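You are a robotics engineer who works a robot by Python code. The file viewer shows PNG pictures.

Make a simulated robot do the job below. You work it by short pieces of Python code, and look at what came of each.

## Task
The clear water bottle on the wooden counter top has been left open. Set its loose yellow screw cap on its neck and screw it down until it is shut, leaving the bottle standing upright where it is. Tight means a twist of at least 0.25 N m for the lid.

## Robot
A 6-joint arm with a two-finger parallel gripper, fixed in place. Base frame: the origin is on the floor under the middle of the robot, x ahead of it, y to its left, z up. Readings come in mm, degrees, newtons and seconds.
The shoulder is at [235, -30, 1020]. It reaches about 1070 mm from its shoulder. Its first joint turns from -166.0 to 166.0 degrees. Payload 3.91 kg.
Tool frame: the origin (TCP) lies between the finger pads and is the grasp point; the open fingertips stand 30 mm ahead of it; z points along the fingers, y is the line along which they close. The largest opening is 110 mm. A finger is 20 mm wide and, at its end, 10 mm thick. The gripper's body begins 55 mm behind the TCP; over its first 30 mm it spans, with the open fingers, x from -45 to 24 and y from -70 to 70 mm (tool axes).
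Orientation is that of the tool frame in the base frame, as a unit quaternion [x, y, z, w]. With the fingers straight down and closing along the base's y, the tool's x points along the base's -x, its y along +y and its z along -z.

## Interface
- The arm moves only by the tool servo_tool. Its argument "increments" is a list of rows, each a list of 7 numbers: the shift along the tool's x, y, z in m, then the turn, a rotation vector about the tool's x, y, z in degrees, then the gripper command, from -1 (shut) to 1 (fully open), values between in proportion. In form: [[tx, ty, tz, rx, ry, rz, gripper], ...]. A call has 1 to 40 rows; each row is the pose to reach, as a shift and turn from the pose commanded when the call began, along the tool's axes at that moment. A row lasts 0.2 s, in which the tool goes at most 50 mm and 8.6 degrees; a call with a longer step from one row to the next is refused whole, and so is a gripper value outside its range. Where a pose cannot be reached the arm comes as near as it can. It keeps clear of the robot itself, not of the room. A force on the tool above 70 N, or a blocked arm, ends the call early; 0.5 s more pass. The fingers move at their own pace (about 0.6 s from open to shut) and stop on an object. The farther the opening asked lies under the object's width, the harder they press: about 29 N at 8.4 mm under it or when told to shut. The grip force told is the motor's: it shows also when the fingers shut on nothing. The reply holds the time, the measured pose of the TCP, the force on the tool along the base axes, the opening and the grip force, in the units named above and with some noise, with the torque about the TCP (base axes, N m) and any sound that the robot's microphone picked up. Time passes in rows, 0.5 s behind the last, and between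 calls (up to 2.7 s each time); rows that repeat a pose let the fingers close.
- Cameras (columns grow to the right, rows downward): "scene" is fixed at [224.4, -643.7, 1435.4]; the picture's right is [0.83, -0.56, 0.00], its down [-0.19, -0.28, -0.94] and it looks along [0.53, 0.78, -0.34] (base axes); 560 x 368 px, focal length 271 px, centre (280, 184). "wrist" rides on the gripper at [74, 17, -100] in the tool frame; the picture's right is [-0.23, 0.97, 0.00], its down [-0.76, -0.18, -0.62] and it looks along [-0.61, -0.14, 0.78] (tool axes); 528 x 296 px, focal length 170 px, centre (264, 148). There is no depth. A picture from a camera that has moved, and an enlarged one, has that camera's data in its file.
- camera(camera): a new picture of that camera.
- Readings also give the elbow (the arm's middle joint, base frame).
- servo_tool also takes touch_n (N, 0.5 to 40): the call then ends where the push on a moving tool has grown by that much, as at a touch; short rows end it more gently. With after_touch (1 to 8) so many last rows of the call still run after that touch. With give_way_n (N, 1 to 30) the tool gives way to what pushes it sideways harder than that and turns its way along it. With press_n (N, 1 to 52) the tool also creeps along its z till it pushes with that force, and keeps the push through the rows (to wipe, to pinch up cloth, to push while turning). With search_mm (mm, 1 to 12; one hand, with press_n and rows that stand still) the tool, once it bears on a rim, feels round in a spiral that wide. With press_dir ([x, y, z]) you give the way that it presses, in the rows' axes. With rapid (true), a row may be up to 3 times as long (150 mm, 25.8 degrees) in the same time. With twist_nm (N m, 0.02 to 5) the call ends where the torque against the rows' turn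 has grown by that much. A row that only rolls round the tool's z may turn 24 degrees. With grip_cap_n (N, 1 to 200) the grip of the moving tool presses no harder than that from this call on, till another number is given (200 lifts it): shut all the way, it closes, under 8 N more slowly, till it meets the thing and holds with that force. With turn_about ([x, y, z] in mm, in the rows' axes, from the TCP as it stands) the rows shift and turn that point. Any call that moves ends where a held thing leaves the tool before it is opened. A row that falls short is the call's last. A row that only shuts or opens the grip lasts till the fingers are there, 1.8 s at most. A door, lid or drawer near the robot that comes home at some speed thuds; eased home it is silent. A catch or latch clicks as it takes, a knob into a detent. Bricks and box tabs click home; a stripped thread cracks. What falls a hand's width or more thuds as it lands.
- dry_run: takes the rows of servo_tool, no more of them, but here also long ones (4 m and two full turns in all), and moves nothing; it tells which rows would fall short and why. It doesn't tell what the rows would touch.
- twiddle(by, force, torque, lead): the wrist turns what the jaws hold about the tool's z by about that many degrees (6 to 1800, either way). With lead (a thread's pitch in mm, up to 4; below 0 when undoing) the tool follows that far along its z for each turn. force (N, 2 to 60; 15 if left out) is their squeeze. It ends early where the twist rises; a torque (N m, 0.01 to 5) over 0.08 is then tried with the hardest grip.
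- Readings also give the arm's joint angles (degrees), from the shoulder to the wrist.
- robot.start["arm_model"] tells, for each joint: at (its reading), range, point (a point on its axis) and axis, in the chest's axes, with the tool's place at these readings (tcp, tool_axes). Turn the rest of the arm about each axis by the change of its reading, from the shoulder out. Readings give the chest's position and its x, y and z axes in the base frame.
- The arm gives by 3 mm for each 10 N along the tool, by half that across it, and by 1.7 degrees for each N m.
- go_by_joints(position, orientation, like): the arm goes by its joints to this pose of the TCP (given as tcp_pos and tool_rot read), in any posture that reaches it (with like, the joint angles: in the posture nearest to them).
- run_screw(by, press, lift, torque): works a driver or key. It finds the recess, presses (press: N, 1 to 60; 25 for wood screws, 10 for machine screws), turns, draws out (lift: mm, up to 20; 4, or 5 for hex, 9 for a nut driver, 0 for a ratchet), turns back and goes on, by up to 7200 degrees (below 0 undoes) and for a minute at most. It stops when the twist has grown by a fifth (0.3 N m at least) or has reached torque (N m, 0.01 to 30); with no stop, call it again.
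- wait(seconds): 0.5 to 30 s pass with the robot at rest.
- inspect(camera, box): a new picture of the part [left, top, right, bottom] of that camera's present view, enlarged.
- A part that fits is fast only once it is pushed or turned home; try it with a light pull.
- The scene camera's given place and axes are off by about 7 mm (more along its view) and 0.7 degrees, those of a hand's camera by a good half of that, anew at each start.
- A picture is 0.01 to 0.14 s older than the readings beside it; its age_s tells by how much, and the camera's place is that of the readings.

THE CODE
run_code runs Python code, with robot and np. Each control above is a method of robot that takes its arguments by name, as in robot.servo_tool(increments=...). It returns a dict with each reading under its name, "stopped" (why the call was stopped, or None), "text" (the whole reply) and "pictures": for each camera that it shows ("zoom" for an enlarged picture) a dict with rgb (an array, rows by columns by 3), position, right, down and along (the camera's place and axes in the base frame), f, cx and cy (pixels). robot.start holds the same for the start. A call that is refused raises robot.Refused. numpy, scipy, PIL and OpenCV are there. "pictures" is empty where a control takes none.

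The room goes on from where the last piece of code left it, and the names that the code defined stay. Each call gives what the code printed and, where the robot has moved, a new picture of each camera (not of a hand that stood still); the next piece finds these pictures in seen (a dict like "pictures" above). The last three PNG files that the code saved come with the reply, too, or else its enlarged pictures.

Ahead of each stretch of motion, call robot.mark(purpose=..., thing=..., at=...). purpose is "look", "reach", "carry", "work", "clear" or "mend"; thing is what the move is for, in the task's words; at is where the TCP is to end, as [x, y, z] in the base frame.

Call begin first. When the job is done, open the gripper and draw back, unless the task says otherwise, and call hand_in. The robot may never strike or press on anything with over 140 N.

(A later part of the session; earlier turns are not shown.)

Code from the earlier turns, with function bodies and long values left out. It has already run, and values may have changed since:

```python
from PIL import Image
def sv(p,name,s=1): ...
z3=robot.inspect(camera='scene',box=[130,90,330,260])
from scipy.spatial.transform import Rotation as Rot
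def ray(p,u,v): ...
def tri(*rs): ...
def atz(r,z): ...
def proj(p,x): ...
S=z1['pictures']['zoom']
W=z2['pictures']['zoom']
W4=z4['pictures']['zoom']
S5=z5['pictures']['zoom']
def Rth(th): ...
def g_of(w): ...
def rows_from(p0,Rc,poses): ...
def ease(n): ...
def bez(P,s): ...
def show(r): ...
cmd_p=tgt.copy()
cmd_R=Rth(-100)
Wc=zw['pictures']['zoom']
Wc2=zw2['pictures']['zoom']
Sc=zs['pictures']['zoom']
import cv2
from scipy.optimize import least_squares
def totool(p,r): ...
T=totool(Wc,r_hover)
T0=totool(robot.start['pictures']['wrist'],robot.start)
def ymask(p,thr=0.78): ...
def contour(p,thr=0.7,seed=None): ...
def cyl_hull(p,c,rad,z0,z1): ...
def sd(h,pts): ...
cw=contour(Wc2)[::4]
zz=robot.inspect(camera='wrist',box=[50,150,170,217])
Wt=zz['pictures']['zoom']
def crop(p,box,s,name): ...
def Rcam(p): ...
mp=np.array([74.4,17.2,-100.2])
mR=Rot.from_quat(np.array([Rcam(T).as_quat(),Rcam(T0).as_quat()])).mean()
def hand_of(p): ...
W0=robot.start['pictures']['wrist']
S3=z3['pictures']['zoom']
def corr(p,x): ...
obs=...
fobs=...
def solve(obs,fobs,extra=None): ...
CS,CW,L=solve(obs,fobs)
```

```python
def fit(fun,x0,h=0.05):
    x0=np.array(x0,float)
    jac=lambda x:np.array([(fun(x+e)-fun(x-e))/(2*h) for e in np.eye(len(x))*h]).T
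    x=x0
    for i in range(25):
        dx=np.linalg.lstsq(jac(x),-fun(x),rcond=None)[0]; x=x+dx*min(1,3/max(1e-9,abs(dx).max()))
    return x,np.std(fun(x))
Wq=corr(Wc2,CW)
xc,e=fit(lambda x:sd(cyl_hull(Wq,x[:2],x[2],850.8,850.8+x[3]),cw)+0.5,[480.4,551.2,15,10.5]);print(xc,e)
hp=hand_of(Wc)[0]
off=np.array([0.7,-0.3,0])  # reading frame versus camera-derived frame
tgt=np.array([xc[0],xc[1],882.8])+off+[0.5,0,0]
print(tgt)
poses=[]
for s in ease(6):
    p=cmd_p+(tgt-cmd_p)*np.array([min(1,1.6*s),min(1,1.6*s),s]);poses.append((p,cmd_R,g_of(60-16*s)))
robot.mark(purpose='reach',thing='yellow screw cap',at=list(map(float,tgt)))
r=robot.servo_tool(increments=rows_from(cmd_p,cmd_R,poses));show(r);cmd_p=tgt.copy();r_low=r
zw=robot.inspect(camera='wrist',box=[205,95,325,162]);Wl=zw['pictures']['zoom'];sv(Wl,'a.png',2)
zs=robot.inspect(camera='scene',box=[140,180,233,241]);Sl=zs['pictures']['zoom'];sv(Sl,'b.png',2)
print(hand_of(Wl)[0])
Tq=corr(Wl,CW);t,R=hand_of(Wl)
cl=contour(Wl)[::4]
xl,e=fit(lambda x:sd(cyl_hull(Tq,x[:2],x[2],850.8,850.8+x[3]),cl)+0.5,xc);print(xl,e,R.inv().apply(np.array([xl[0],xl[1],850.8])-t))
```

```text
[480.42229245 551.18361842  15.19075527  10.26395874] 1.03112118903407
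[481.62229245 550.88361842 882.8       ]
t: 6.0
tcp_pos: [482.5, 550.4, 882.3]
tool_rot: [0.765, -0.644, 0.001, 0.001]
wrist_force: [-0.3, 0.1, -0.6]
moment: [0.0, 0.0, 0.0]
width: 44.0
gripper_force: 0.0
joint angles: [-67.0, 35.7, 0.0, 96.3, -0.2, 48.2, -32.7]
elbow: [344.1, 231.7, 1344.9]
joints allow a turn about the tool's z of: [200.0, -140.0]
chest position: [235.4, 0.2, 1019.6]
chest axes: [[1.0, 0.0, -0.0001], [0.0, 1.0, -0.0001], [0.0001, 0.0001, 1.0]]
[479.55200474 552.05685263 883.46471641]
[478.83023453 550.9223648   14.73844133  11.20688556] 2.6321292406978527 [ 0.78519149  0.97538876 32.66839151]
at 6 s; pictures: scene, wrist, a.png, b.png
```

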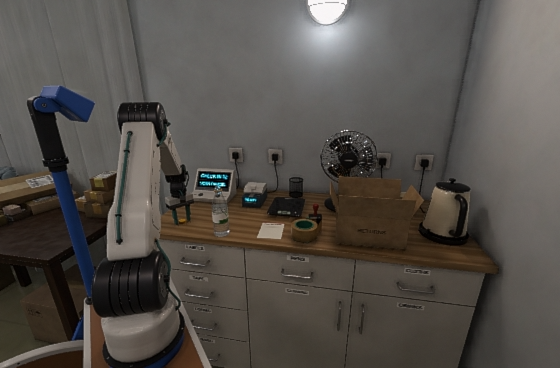

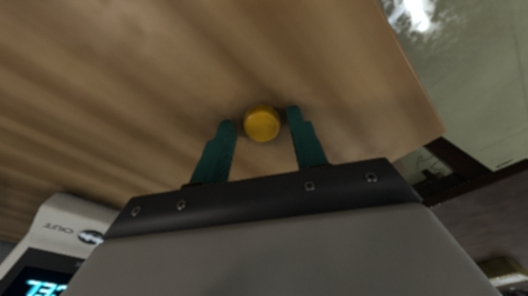

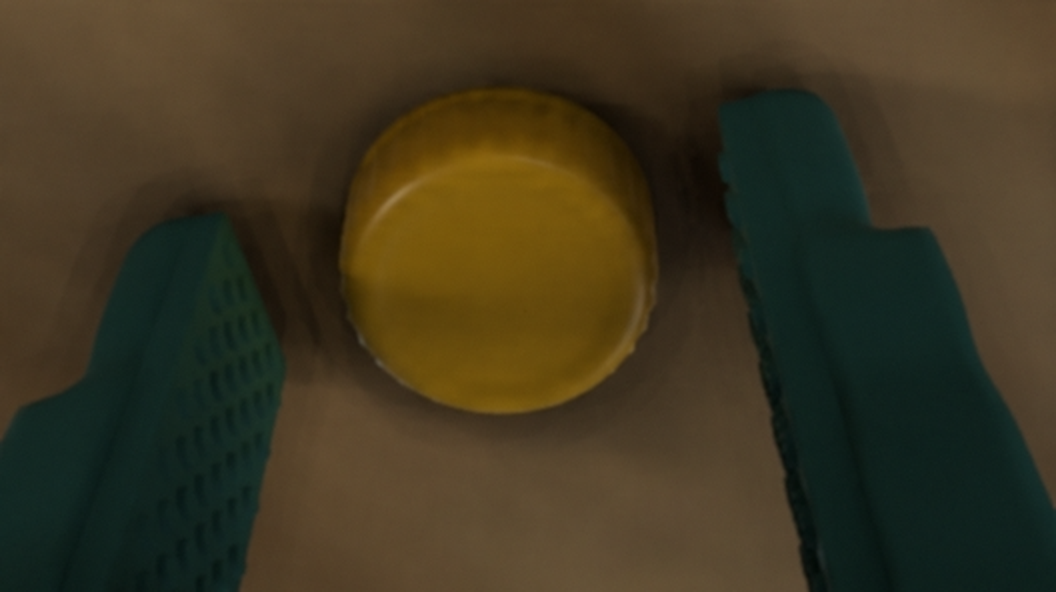

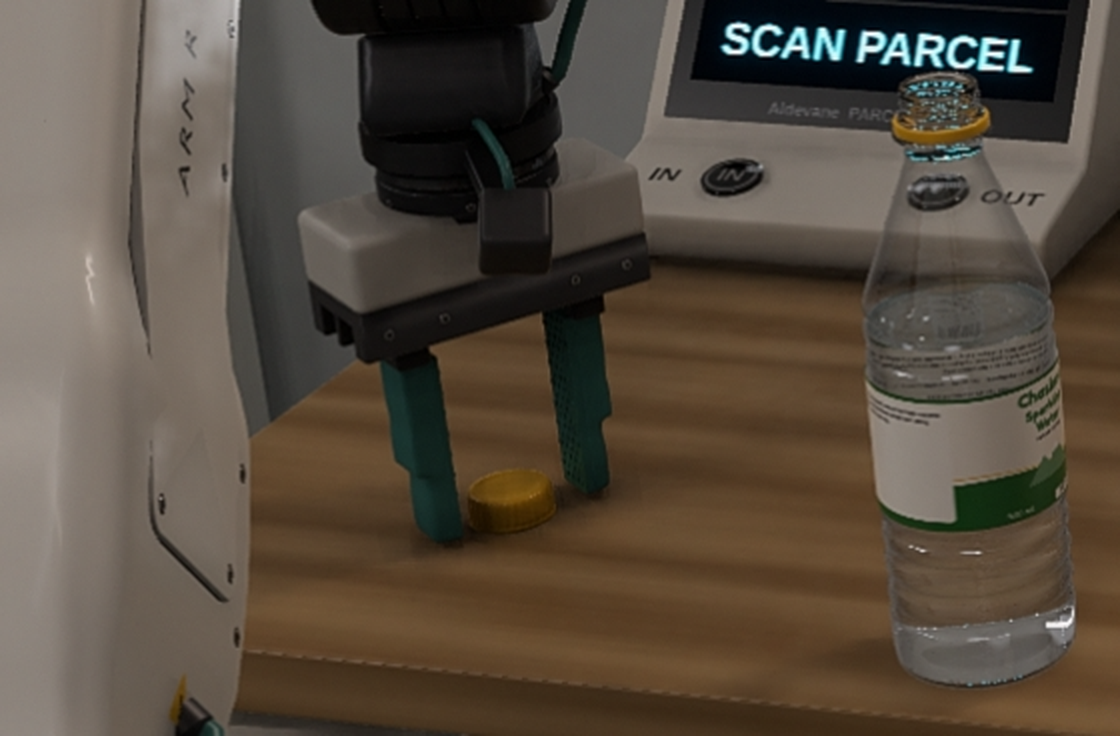

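```python
def toolcam(p):
    q=dict(p);q['position']=mp.copy();q['right'],q['down'],q['along']=mR.as_matrix().T
    return corr(q,CW)
def edgefit(p,cam,x0,model,band=7,sgn=None):
    # snap the model outline to the strongest yellow edge along its normals
    a=cv2.GaussianBlur(np.asarray(p['rgb']).astype(np.float32),(0,0),1.0)
    Y=(a[...,0]+a[...,1])/2-1.6*a[...,2]
    from scipy.ndimage import map_coordinates
    h=model(cam,np.array(x0,float))[:,0,:].astype(float);c=h.mean(0);pts=[]
    for q in h:
        nrm=(q-c)/np.linalg.norm(q-c);s=np.arange(-band,band,0.25)
        v=map_coordinates(Y,[(q[1]+s*nrm[1]-0.5),(q[0]+s*nrm[0]-0.5)],order=1)
        g=-np.gradient(v);pts.append(q+s[np.argmax(g)]*nrm)
    return np.array(pts)
Tl=toolcam(Wl)
mod=lambda cam,x:cyl_hull(cam,x[:2],x[2],ZB,ZB-x[3])
for ZB in (31,32,33):
    pts=edgefit(Wl,Tl,[0.5,0.5,15.1,10.5],mod)
    x,e=fit(lambda x:sd(mod(Tl,x),pts),[0.5,0.5,15.1,10.5]);print(ZB,x,e)
def overlay(p,polys,name,s=2,pts=None):
    im=cv2.resize(np.asarray(p['rgb']).astype('uint8'),None,fx=s,fy=s,interpolation=cv2.INTER_CUBIC)
    im=np.clip(im.astype(float)*1.4,0,255).astype('uint8')
    for h in polys: cv2.polylines(im,[np.round((np.array(h).reshape(-1,2)*s-0.5)*16).astype(np.int32)],True,(255,0,255),1,cv2.LINE_AA,4)
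    if pts is not None:
        for q in pts: cv2.circle(im,tuple(int(v) for v in np.round(q*s)),1,(0,255,255),-1)
    Image.fromarray(im).save(name)
fing=[[proj(Tl,[sx*9.5,sy*22.5,z]) for sx,z in[(1,10),(1,30),(-1,30),(-1,10)]] for sy in(1,-1)]
overlay(Wl,[mod(Tl,x)]+fing,'a.png',pts=pts)
```

```text
31 [ 1.42826174  1.42191329 14.6984475  11.28746964] 1.5881723186728247
32 [ 0.89120214  1.2783083  14.80346362 11.37588322] 1.5573574871965563
33 [ 0.37281083  1.13881062 14.89647687 11.51896941] 1.6086549949531603
at 6 s; pictures: a.png
```

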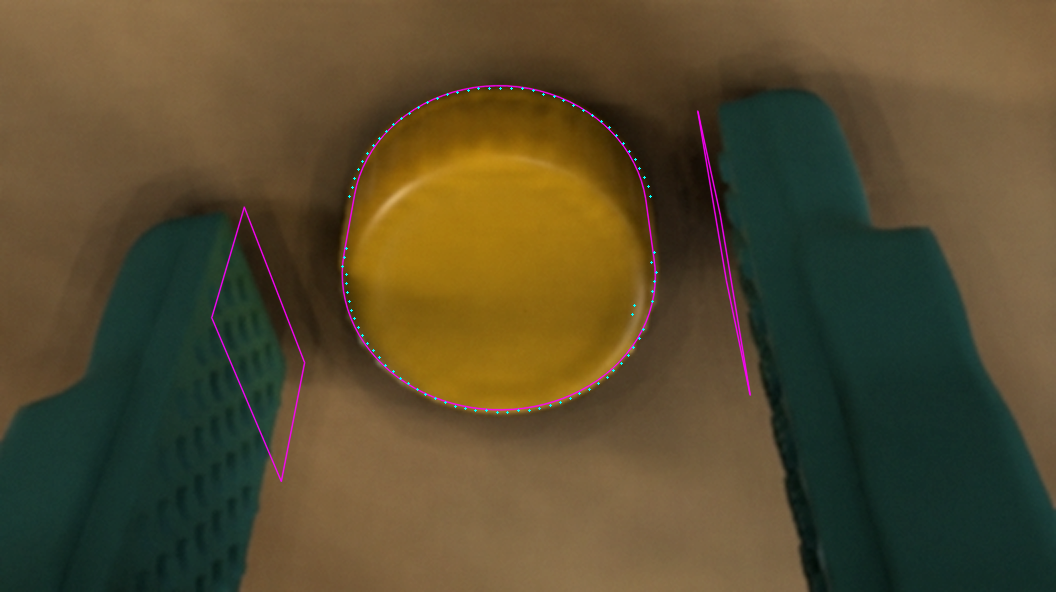

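```python
tgt=cmd_p+cmd_R.apply([0.6,1.0,0])
poses=[(tgt,cmd_R,-1)]*4
r=robot.servo_tool(increments=rows_from(cmd_p,cmd_R,poses));show(r);cmd_p=tgt.copy();r_grip=r
zw=robot.inspect(camera='wrist',box=[205,95,325,162]);Wg=zw['pictures']['zoom'];sv(Wg,'a.png',2)
zs=robot.inspect(camera='scene',box=[140,180,233,241]);Sg=zs['pictures']['zoom'];sv(Sg,'b.png',2)
print(cmd_p,hand_of(Wg)[0])
```

```text
t: 6.9
tcp_pos: [482.2, 550.1, 882.2]
tool_rot: [0.765, -0.644, 0.002, 0.002]
wrist_force: [-0.4, -0.8, -0.1]
mean force: [0.14, 0.14, 0.17]
moment: [0.0, 0.02, -0.02]
width: 30.6
gripper_force: 29.2
joint angles: [-67.1, 35.7, 0.0, 96.4, -0.2, 48.2, -32.7]
elbow: [344.1, 231.7, 1344.9]
joints allow a turn about the tool's z of: [200.0, -140.0]
chest position: [235.4, 0.2, 1019.6]
chest axes: [[1.0, 0.0, -0.0001], [0.0, 1.0, -0.0001], [0.0001, 0.0001, 1.0]]
[480.7416736  550.11908559 882.8       ] [479.33565913 551.7221839  883.43794046]
at 7 s; pictures: scene, wrist, a.png, b.png
```

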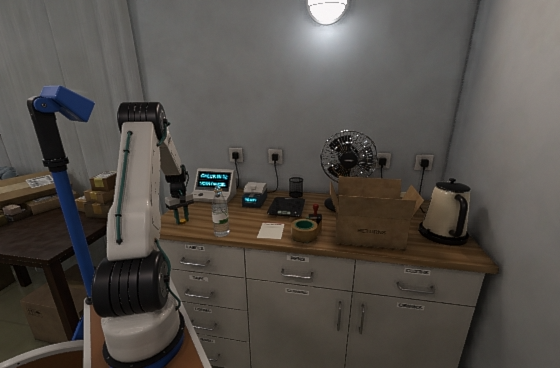

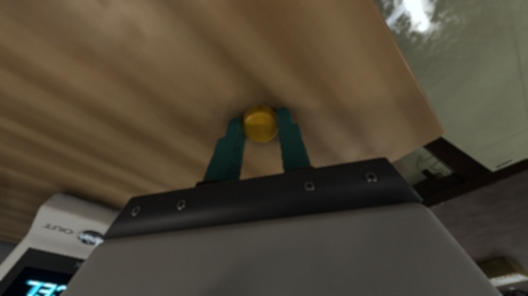

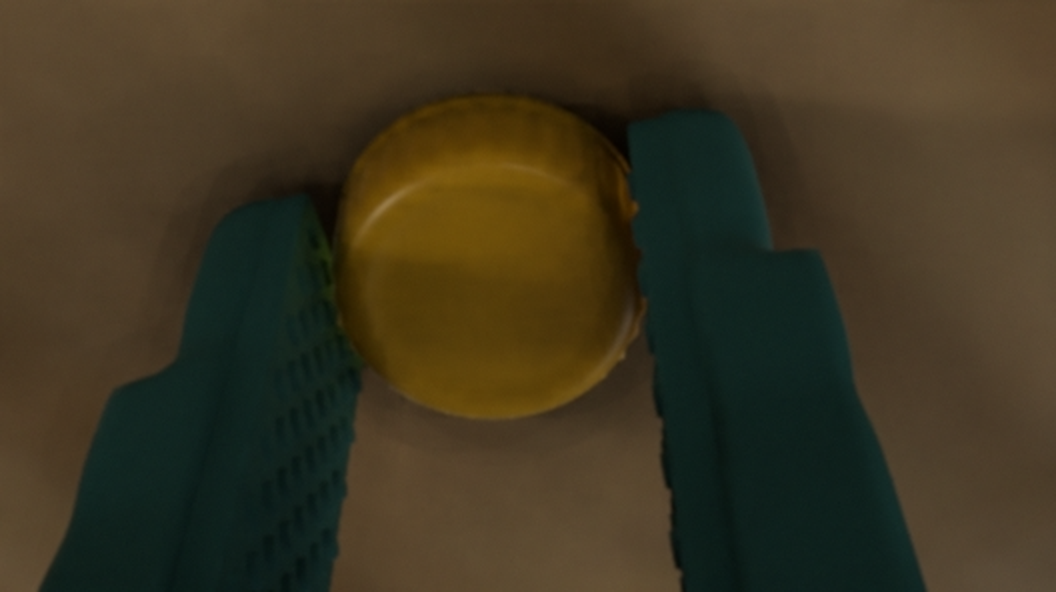

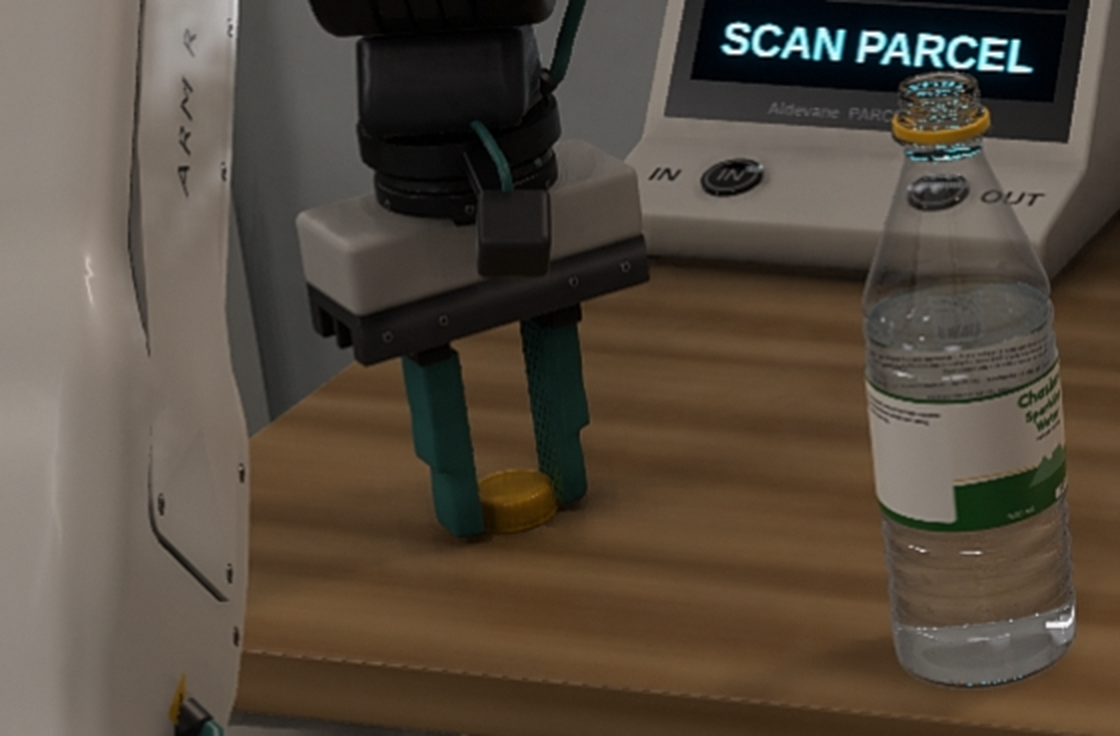

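```python
tgt=np.array([591.0,351.5,1130.])
P=[cmd_p,cmd_p+[0,0,200],[520,480,1190],[591,351.5,1175],tgt]
ss=np.linspace(0,1,400);pp=np.array([bez(P,s) for s in ss]);al=np.r_[0,np.cumsum(np.linalg.norm(np.diff(pp,axis=0),axis=1))]
n=16
poses=[]
for s in ease(n):
    p=np.array([np.interp(s*al[-1],al,pp[:,i]) for i in range(3)]);poses.append((p,Rth(-100-110*s),-1))
    print(p.round(),round(np.hypot(p[0]-591,p[1]-351.5)),end='; ')
rows=rows_from(cmd_p,cmd_R,poses)
print(robot.dry_run(increments=rows)['text'])
robot.mark(purpose='carry',thing='yellow screw cap',at=[591,351.5,1092])
r=robot.servo_tool(increments=rows);show(r);cmd_p=tgt.copy();cmd_R=Rth(-210);r_h2=r
zw=robot.inspect(camera='wrist',box=[212,85,316,143]);Wh=zw['pictures']['zoom'];sv(Wh,'a.png',2)
zs=robot.inspect(camera='scene',box=[172,150,265,211]);Sh=zs['pictures']['zoom'];sv(Sh,'b.png',2)
print(cmd_p,hand_of(Wh)[0])
```

```text
[481. 550. 893.] 227; [481. 549. 913.] 226; [482. 547. 944.] 224; [484. 544. 974.] 220; [ 488.  538. 1004.] 213; [ 492.  530. 1033.] 204; [ 498.  519. 1061.] 192; [ 506.  506. 1088.] 176; [ 515.  489. 1111.] 157; [ 526.  469. 1131.] 134; [ 539.  445. 1147.] 107; [ 553.  420. 1156.] 78; [ 568.  394. 1159.] 48; [ 582.  368. 1152.] 18; [ 590.  354. 1140.] 3; [ 591.  352. 1130.] 0; every row is in reach
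t: 10.5
tcp_pos: [591.3, 350.9, 1129.2]
tool_rot: [0.966, 0.257, 0.003, -0.002]
wrist_force: [0.4, -0.7, 0.7]
moment: [-0.02, -0.03, -0.02]
width: 30.6
gripper_force: 29.2
joint angles: [-47.0, 8.1, 0.0, 101.6, 0.0, 70.1, -162.8]
elbow: [304.3, 44.3, 1440.3]
joints allow a turn about the tool's z of: [330.0, -10.0]
chest position: [235.4, 0.2, 1019.6]
chest axes: [[1.0, 0.0, -0.0001], [0.0, 1.0, -0.0001], [0.0001, 0.0001, 1.0]]
[ 591.   351.5 1130. ] [ 589.97926979  351.21118553 1127.88820589]
at 11 s; pictures: scene, wrist, a.png, b.png
```

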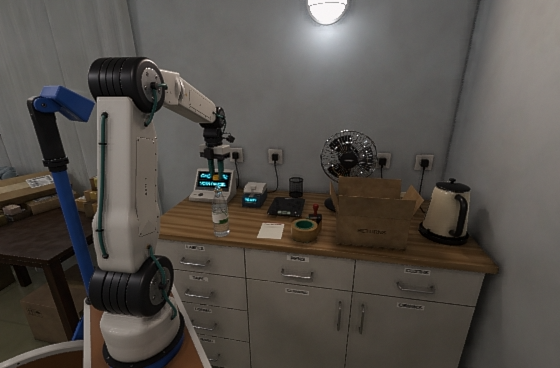

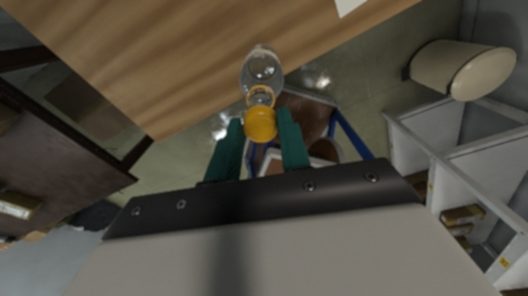

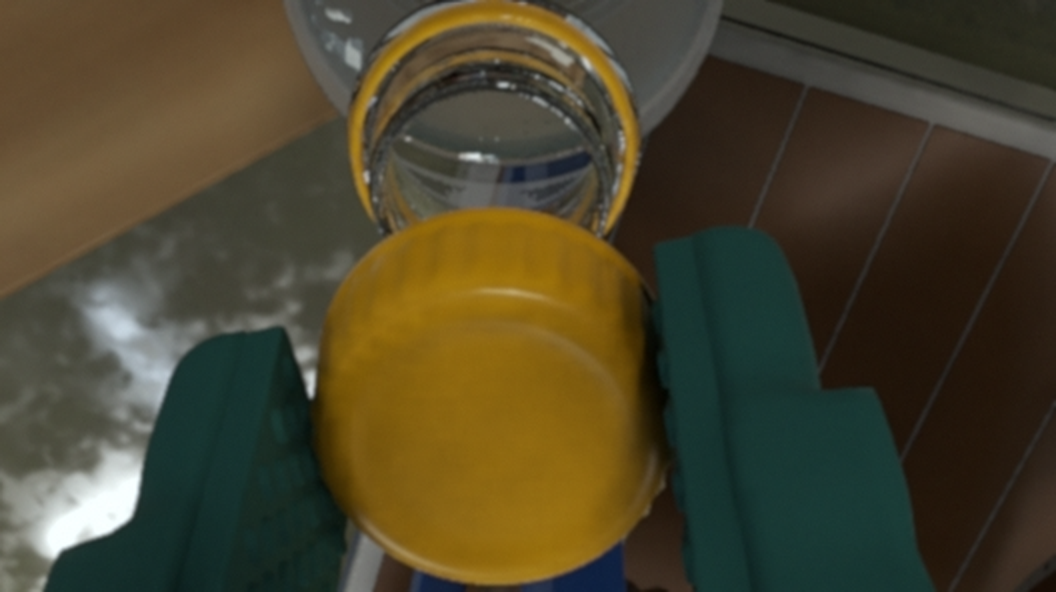

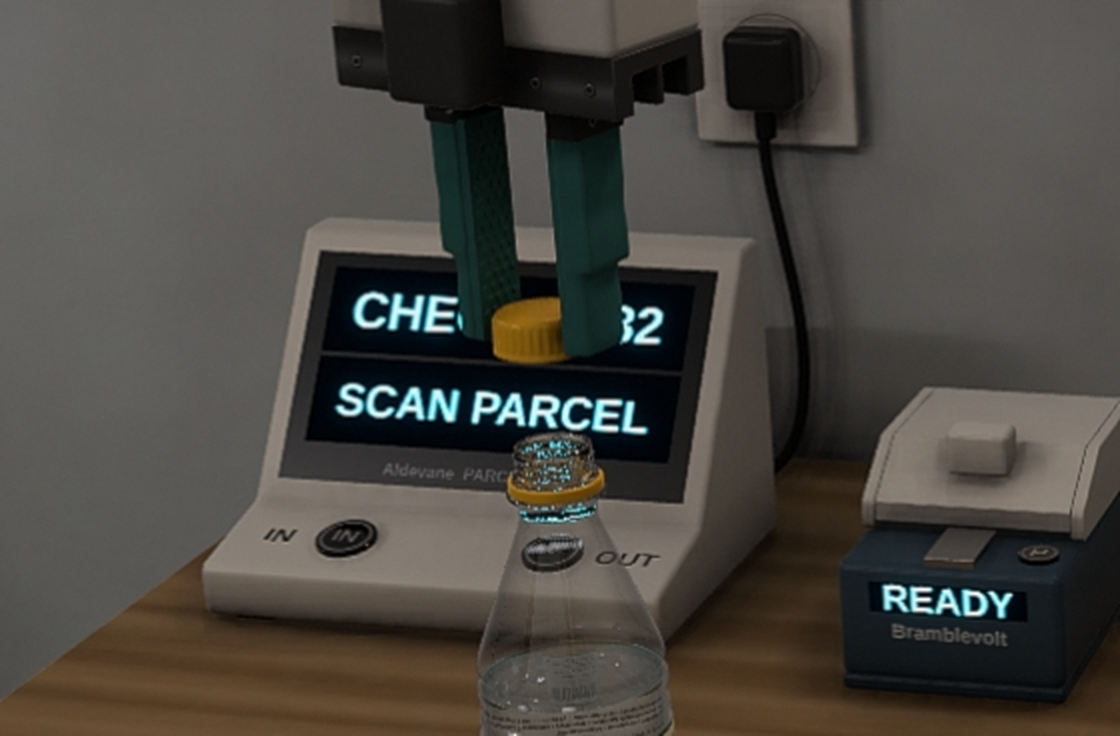

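```python
zw=robot.inspect(camera='wrist',box=[216,74,304,123]);Wh2=zw['pictures']['zoom'];sv(Wh2,'a.png',2)
crop(Sh,(220,135,330,275),7,'b.png')
Th=toolcam(Wh)
for ZB in (31,32,33):
    pts=edgefit(Wh,Th,[0.3,0.3,15.1,10.8],mod,band=6)
    pts=pts[(pts[:,0]>165)&(pts[:,0]<318)]
    x,e=fit(lambda x:sd(mod(Th,[x[0],x[1],15.15,x[2]]),pts),[0.5,0.5,10.5]);print(ZB,x,e)
ZB=32
overlay(Wh,[mod(Th,[0.3,0.3,15.15,10.8])]+[[proj(Th,[sx*9.5,sy*15.8,z]) for sx,z in[(1,10),(1,30),(-1,30),(-1,10)]] for sy in(1,-1)],'c.png',pts=pts)
```

```text
31 [ 0.53462803  0.25679962 10.34657967] 0.7334216477584972
32 [ 0.08908011  0.21819321 10.57622412] 1.591964869807691
33 [-0.31668066  0.05007066 11.03465109] 1.2675487164804777
at 11 s; pictures: a.png, b.png, c.png
```

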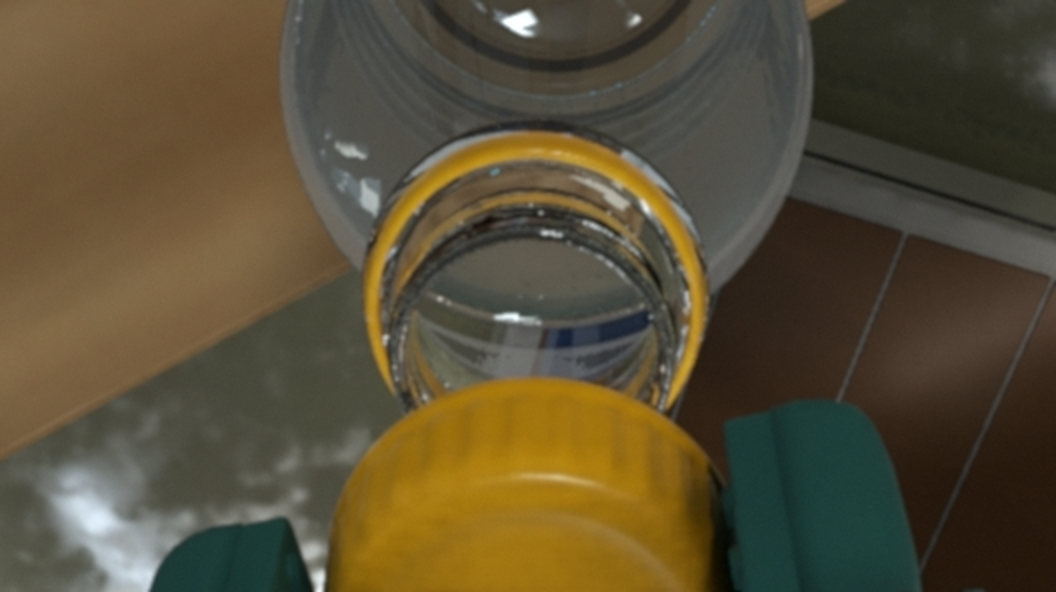

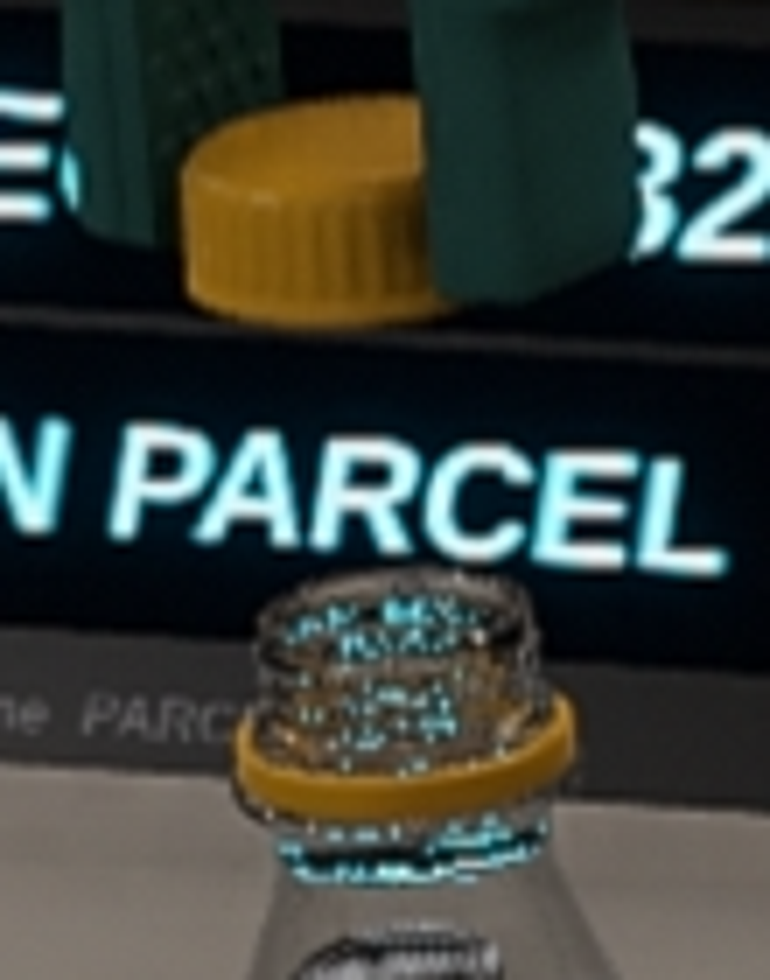

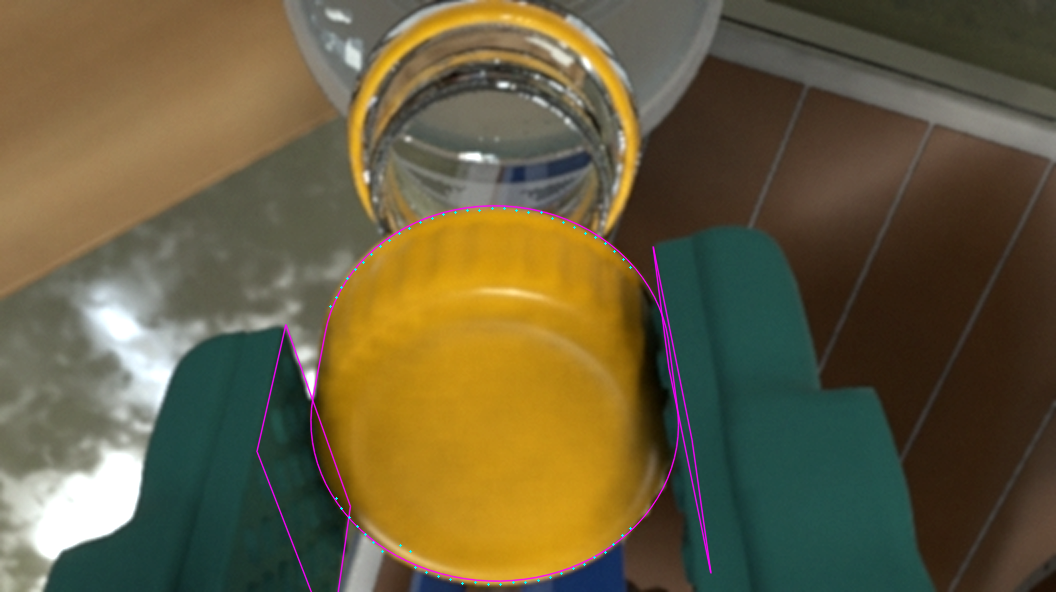

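```python
def scene_in_tool(p,t,R,du=0,dv=0):
    q=corr(p,CS);q['position']=R.inv().apply(q['position']-t)
    for k in('right','down','along'):q[k]=R.inv().apply(q[k])
    q['cx']+=du;q['cy']+=dv
    return q
Rm=Rot.from_quat(r_h2['tool_rot']);tm=(cmd_p+np.array(r_h2['tcp_pos']))/2
St=scene_in_tool(Sh,tm,Rm)
capm=lambda cam,x:cyl_hull(cam,[0.2,0.1],15.15,32,21.3)+np.array(x[:2],np.float32)
pc=edgefit(Sh,St,[0,0],capm,band=3.5);pc=pc[pc[:,0]<278]
d,e=fit(lambda x:sd(capm(St,x),pc),[0,0]);print('scene shift',d,e)
St=scene_in_tool(Sh,tm,Rm,*d)
Th2=toolcam(Wh2)
ringm=lambda cam,x:cyl_hull(cam,x[:2],x[3],x[2]-1.7,x[2]+1.7)
x=np.array([0,0,80.5,15.3])
for it in range(3):
    pw=edgefit(Wh2,Th2,x,ringm,band=8 if it==0 else 4);pw=pw[pw[:,1]<190]
    ps=edgefit(Sh,St,x,ringm,band=4 if it==0 else 2.5);ps=ps[(ps[:,1]>245-(ps[:,0]-253)*0.16)]
    x,e=fit(lambda x:np.r_[sd(ringm(Th2,x),pw),2*sd(ringm(St,x),ps)],x);print(x,e)
xr=x
overlay(Wh2,[ringm(Th2,x),cyl_hull(Th2,x[:2],12.5,x[2]-14.5,x[2]-14.4)],'a.png',pts=pw)
overlay(Sh,[ringm(St,x),capm(St,[0,0]),cyl_hull(St,x[:2],12.5,x[2]-14.5,x[2]-14.4)],'b.png',s=7,pts=np.r_[ps,pc])
Image.open('b.png').crop((220*7,135*7,330*7,275*7)).save('b.png')
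print(tm+Rm.apply(x[:3]))
```

```text
scene shift [-1.95969544 -0.18903468] 0.9192107624548114
[ 0.44813628 -0.64118098 80.49879929 15.41572609] 1.6257814782611801
[ 0.474594   -0.65795171 80.42282078 15.38844679] 1.438656887624016
[ 0.46796447 -0.66236149 80.45560746 15.38389433] 1.3955731716313802
[ 591.61085933  352.4426063  1049.15122112]
at 11 s; pictures: a.png, b.png
```

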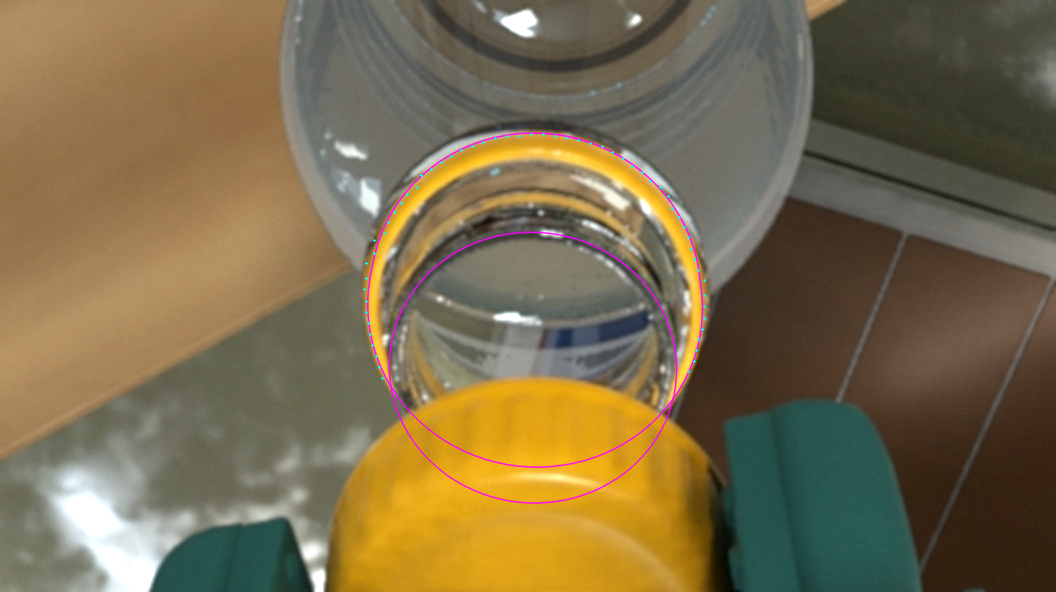

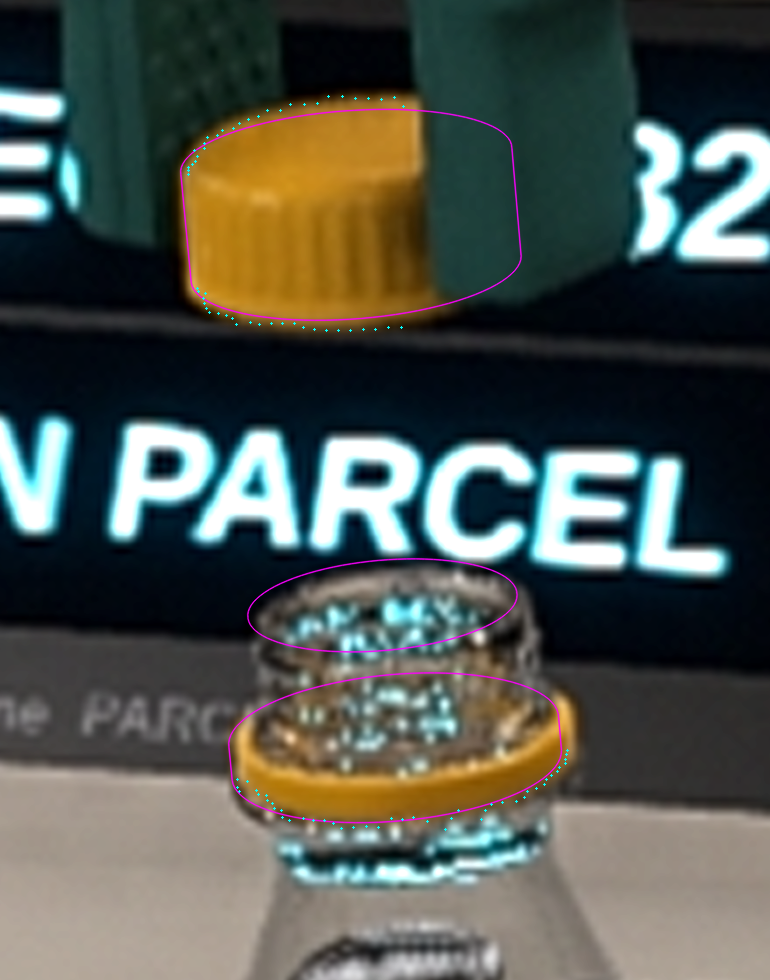

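```python
zs_=[5,10,15,20,25,29,32,34,36,37.5,39,40.5,42,43.5,45,46]
rows=[[0.0004,-0.0006,z/1000,0,0,0,-1] for z in zs_]
robot.mark(purpose='carry',thing='yellow screw cap onto the bottle neck',at=[591,352,1090])
r=robot.servo_tool(increments=rows,touch_n=2.5);show(r);r_set=r
zw=robot.inspect(camera='wrist',box=[212,85,316,143]);Ws=zw['pictures']['zoom'];sv(Ws,'a.png',2)
zs=robot.inspect(camera='scene',box=[172,178,265,239]);Ss=zs['pictures']['zoom'];sv(Ss,'b.png',2)
crop(Ss,(220,10,330,120),8,'c.png')
print(hand_of(Ws)[0])
```

```text
t: 13.1
tcp_pos: [590.9, 351.4, 1095.6]
tool_rot: [0.967, 0.256, 0.001, -0.002]
wrist_force: [0.7, -0.4, 0.2]
moment: [-0.03, 0.0, -0.01]
width: 30.6
gripper_force: 29.0
joint angles: [-47.0, 9.4, 0.0, 104.6, 0.0, 65.7, -162.7]
elbow: [312.1, 49.6, 1439.1]
joints allow a turn about the tool's z of: [330.0, -10.0]
chest position: [235.4, 0.2, 1019.6]
chest axes: [[1.0, 0.0, -0.0001], [0.0, 1.0, -0.0001], [0.0001, 0.0001, 1.0]]
stopped in row 10: the force on the tool changed by as much as was asked; the commanded pose now lies on the row's line, as far along as the tool got
[ 589.3319952   352.0815811  1095.23082128]
at 13 s; pictures: scene, wrist, a.png, b.png, c.png
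```

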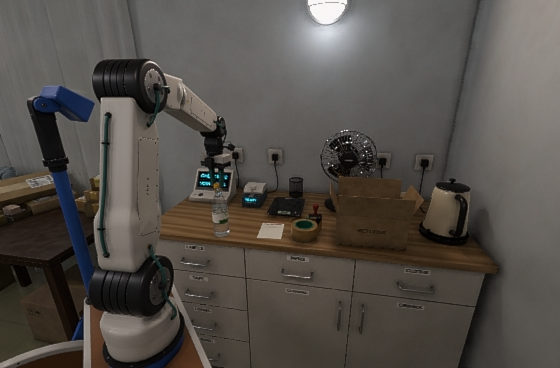

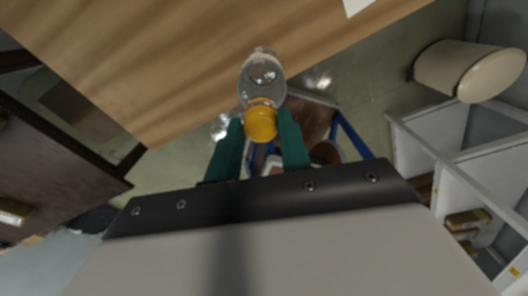

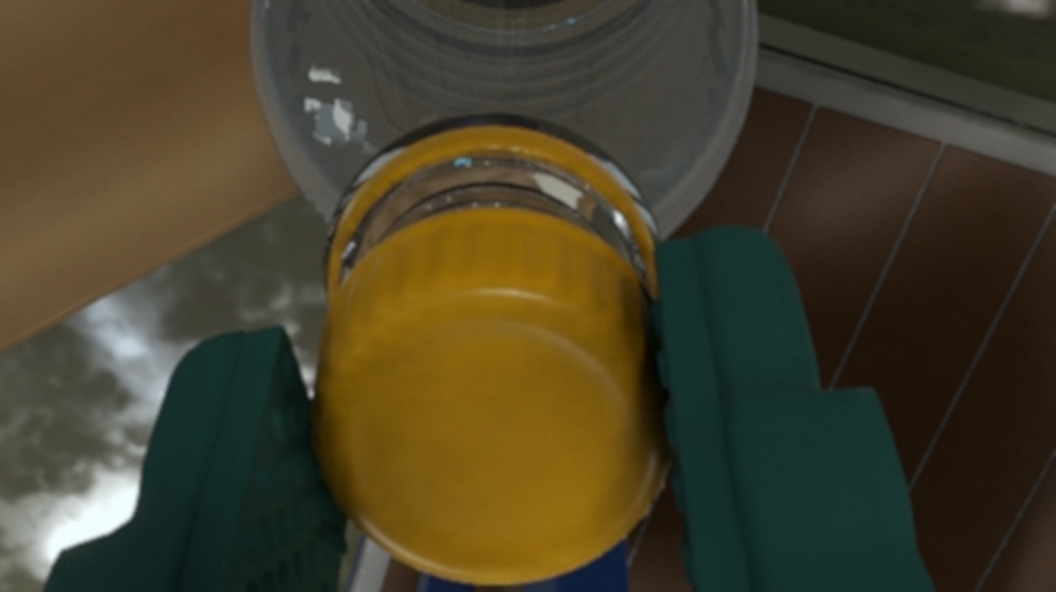

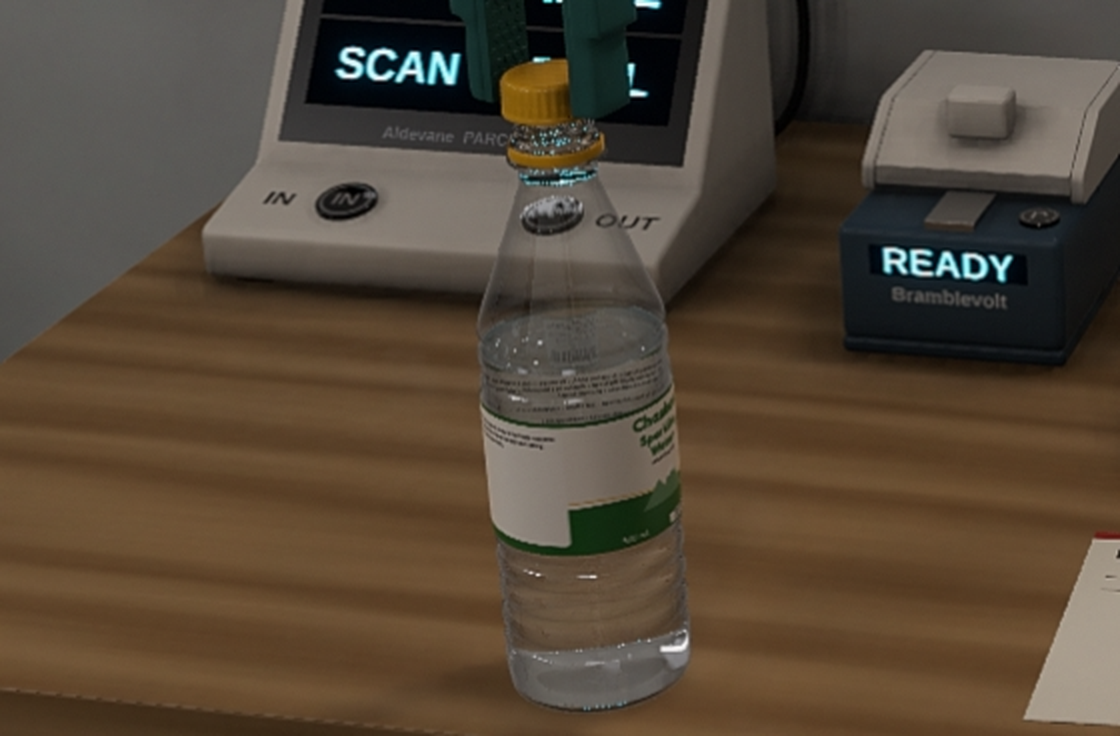

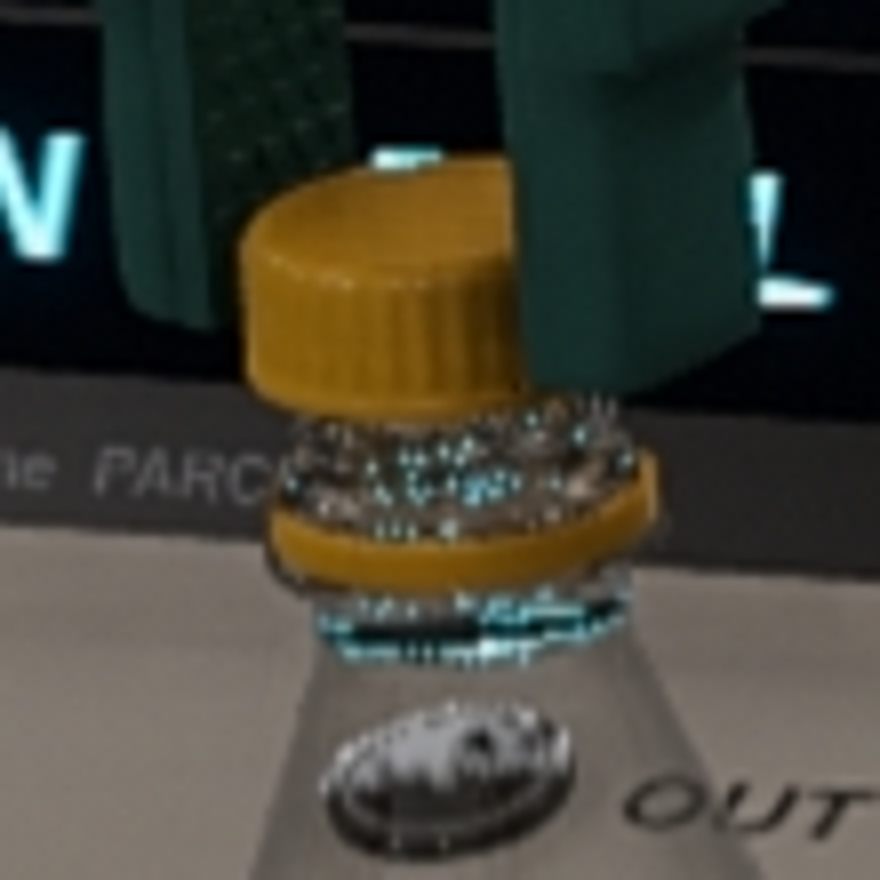

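```python
Ts=toolcam(Ws)
from scipy.ndimage import map_coordinates
def radial_edges(p,c,angs,r0,r1,mode='sat'):
    a=cv2.GaussianBlur(np.asarray(p['rgb']).astype(np.float32),(0,0),0.7)
    Y=(a[...,0]+a[...,1])/2-a[...,2]
    out=[]
    for t in np.radians(angs):
        s=np.arange(r0,r1,0.2);n=np.array([np.cos(t),np.sin(t)])
        v=map_coordinates(Y,[c[1]+s*n[1]-0.5,c[0]+s*n[0]-0.5],order=1)
        out.append(c+s[np.argmax(-np.gradient(v))]*n)
    return np.array(out)
circ=lambda cam,x:cyl_hull(cam,x[:2],x[3],x[2]-0.01,x[2])
pr=radial_edges(Ws,np.array([247,142.]),np.arange(195,346,3),74,88)
pcap=radial_edges(Ws,np.array([247,190.]),np.arange(222,319,3),80,92)
for z in (46,47,48,49):
    x,e=fit(lambda x:sd(circ(Ts,[x[0],x[1],z,x[2]]),pr),[0,0,15.7]);print('ring bottom',z,x,e)
for z in (31,32,33):
    x,e=fit(lambda x:sd(circ(Ts,[x[0],x[1],z,15.6]),pcap),[0,0]);print('cap bottom',z,x,e)
overlay(Ws,[],'a.png',pts=np.r_[pr,pcap])
zz=robot.inspect(camera='wrist',box=[217,90,305,139]);sv(zz['pictures']['zoom'],'b.png',2)
```

```text
ring bottom 46 [ 1.51346833  0.0731865  15.13237852] 0.4053365133768943
ring bottom 47 [ 1.02682342 -0.06128491 15.23524164] 0.4053367177034135
ring bottom 48 [ 0.54017886 -0.19575873 15.33810422] 0.4053376556037144
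ring bottom 49 [ 0.05352883 -0.33023161 15.44097142] 0.40533552632681563
cap bottom 31 [0.08587581 0.13220194] 0.38596015631762853
cap bottom 32 [-0.33943845  0.01248909] 0.3327269718384779
cap bottom 33 [-0.76469025 -0.10806629] 0.2880504424424855
at 13 s; pictures: a.png, b.png
```

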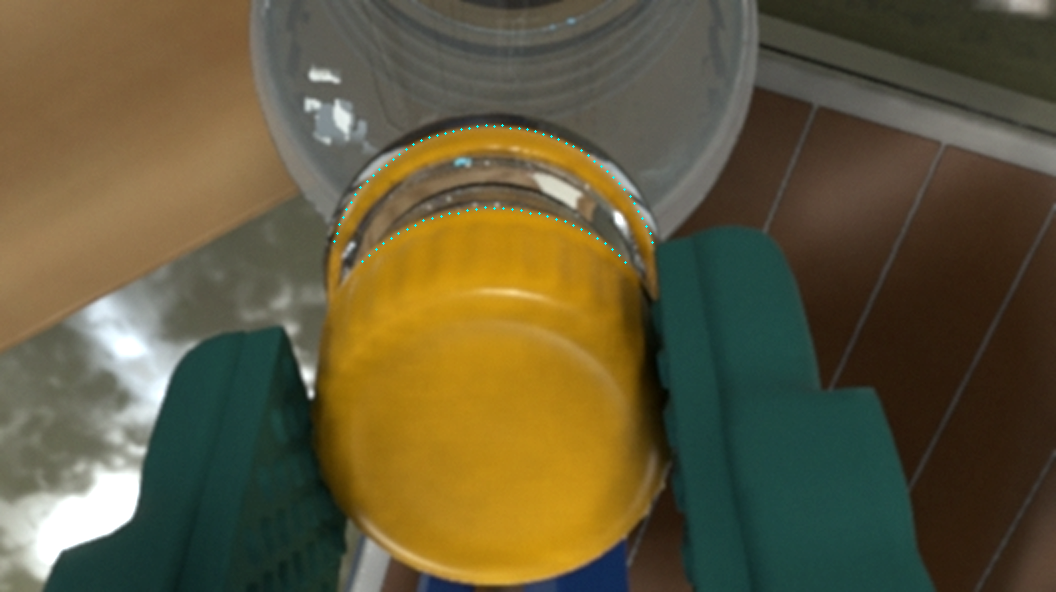

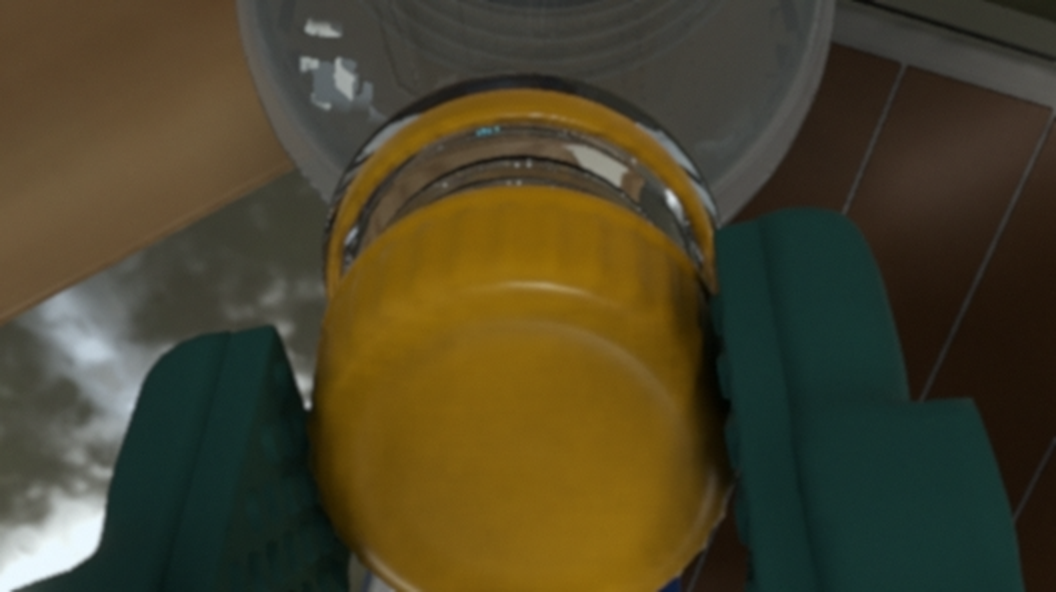

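```python
zs_=[0,1,2,3,4,5,6,7,8,9,10,11]
rows=[[0.001,0.0,z/1000,0,0,0,-1] for z in zs_]
r=robot.servo_tool(increments=rows,touch_n=5);show(r);r_set=r
def looks():
    global Ws,Ss
    zw=robot.inspect(camera='wrist',box=[212,85,316,143]);Ws=zw['pictures']['zoom'];sv(Ws,'a.png',2)
    zs=robot.inspect(camera='scene',box=[172,178,265,239]);Ss=zs['pictures']['zoom'];sv(Ss,'b.png',2)
    crop(Ss,(220,10,330,120),8,'c.png')
    print(hand_of(Ws)[0])
looks()
```

```text
t: 15.8
tcp_pos: [590.3, 352.8, 1089.0]
tool_rot: [0.967, 0.256, 0.001, -0.002]
wrist_force: [-0.6, -0.2, 1.6]
moment: [-0.01, 0.0, 0.01]
width: 30.6
gripper_force: 29.5
joint angles: [-47.0, 9.9, 0.0, 104.8, 0.0, 65.1, -162.7]
elbow: [311.7, 52.9, 1437.6]
joints allow a turn about the tool's z of: [330.0, -10.0]
chest position: [235.4, 0.2, 1019.6]
chest axes: [[1.0, 0.0, -0.0001], [0.0, 1.0, 0.0], [0.0001, 0.0, 1.0]]
stopped in row 11: the force on the tool changed by as much as was asked; the commanded pose now lies on the row's line, as far along as the tool got
[ 590.32515536  352.53016772 1089.23750835]
at 16 s; pictures: scene, wrist, a.png, b.png, c.png
```

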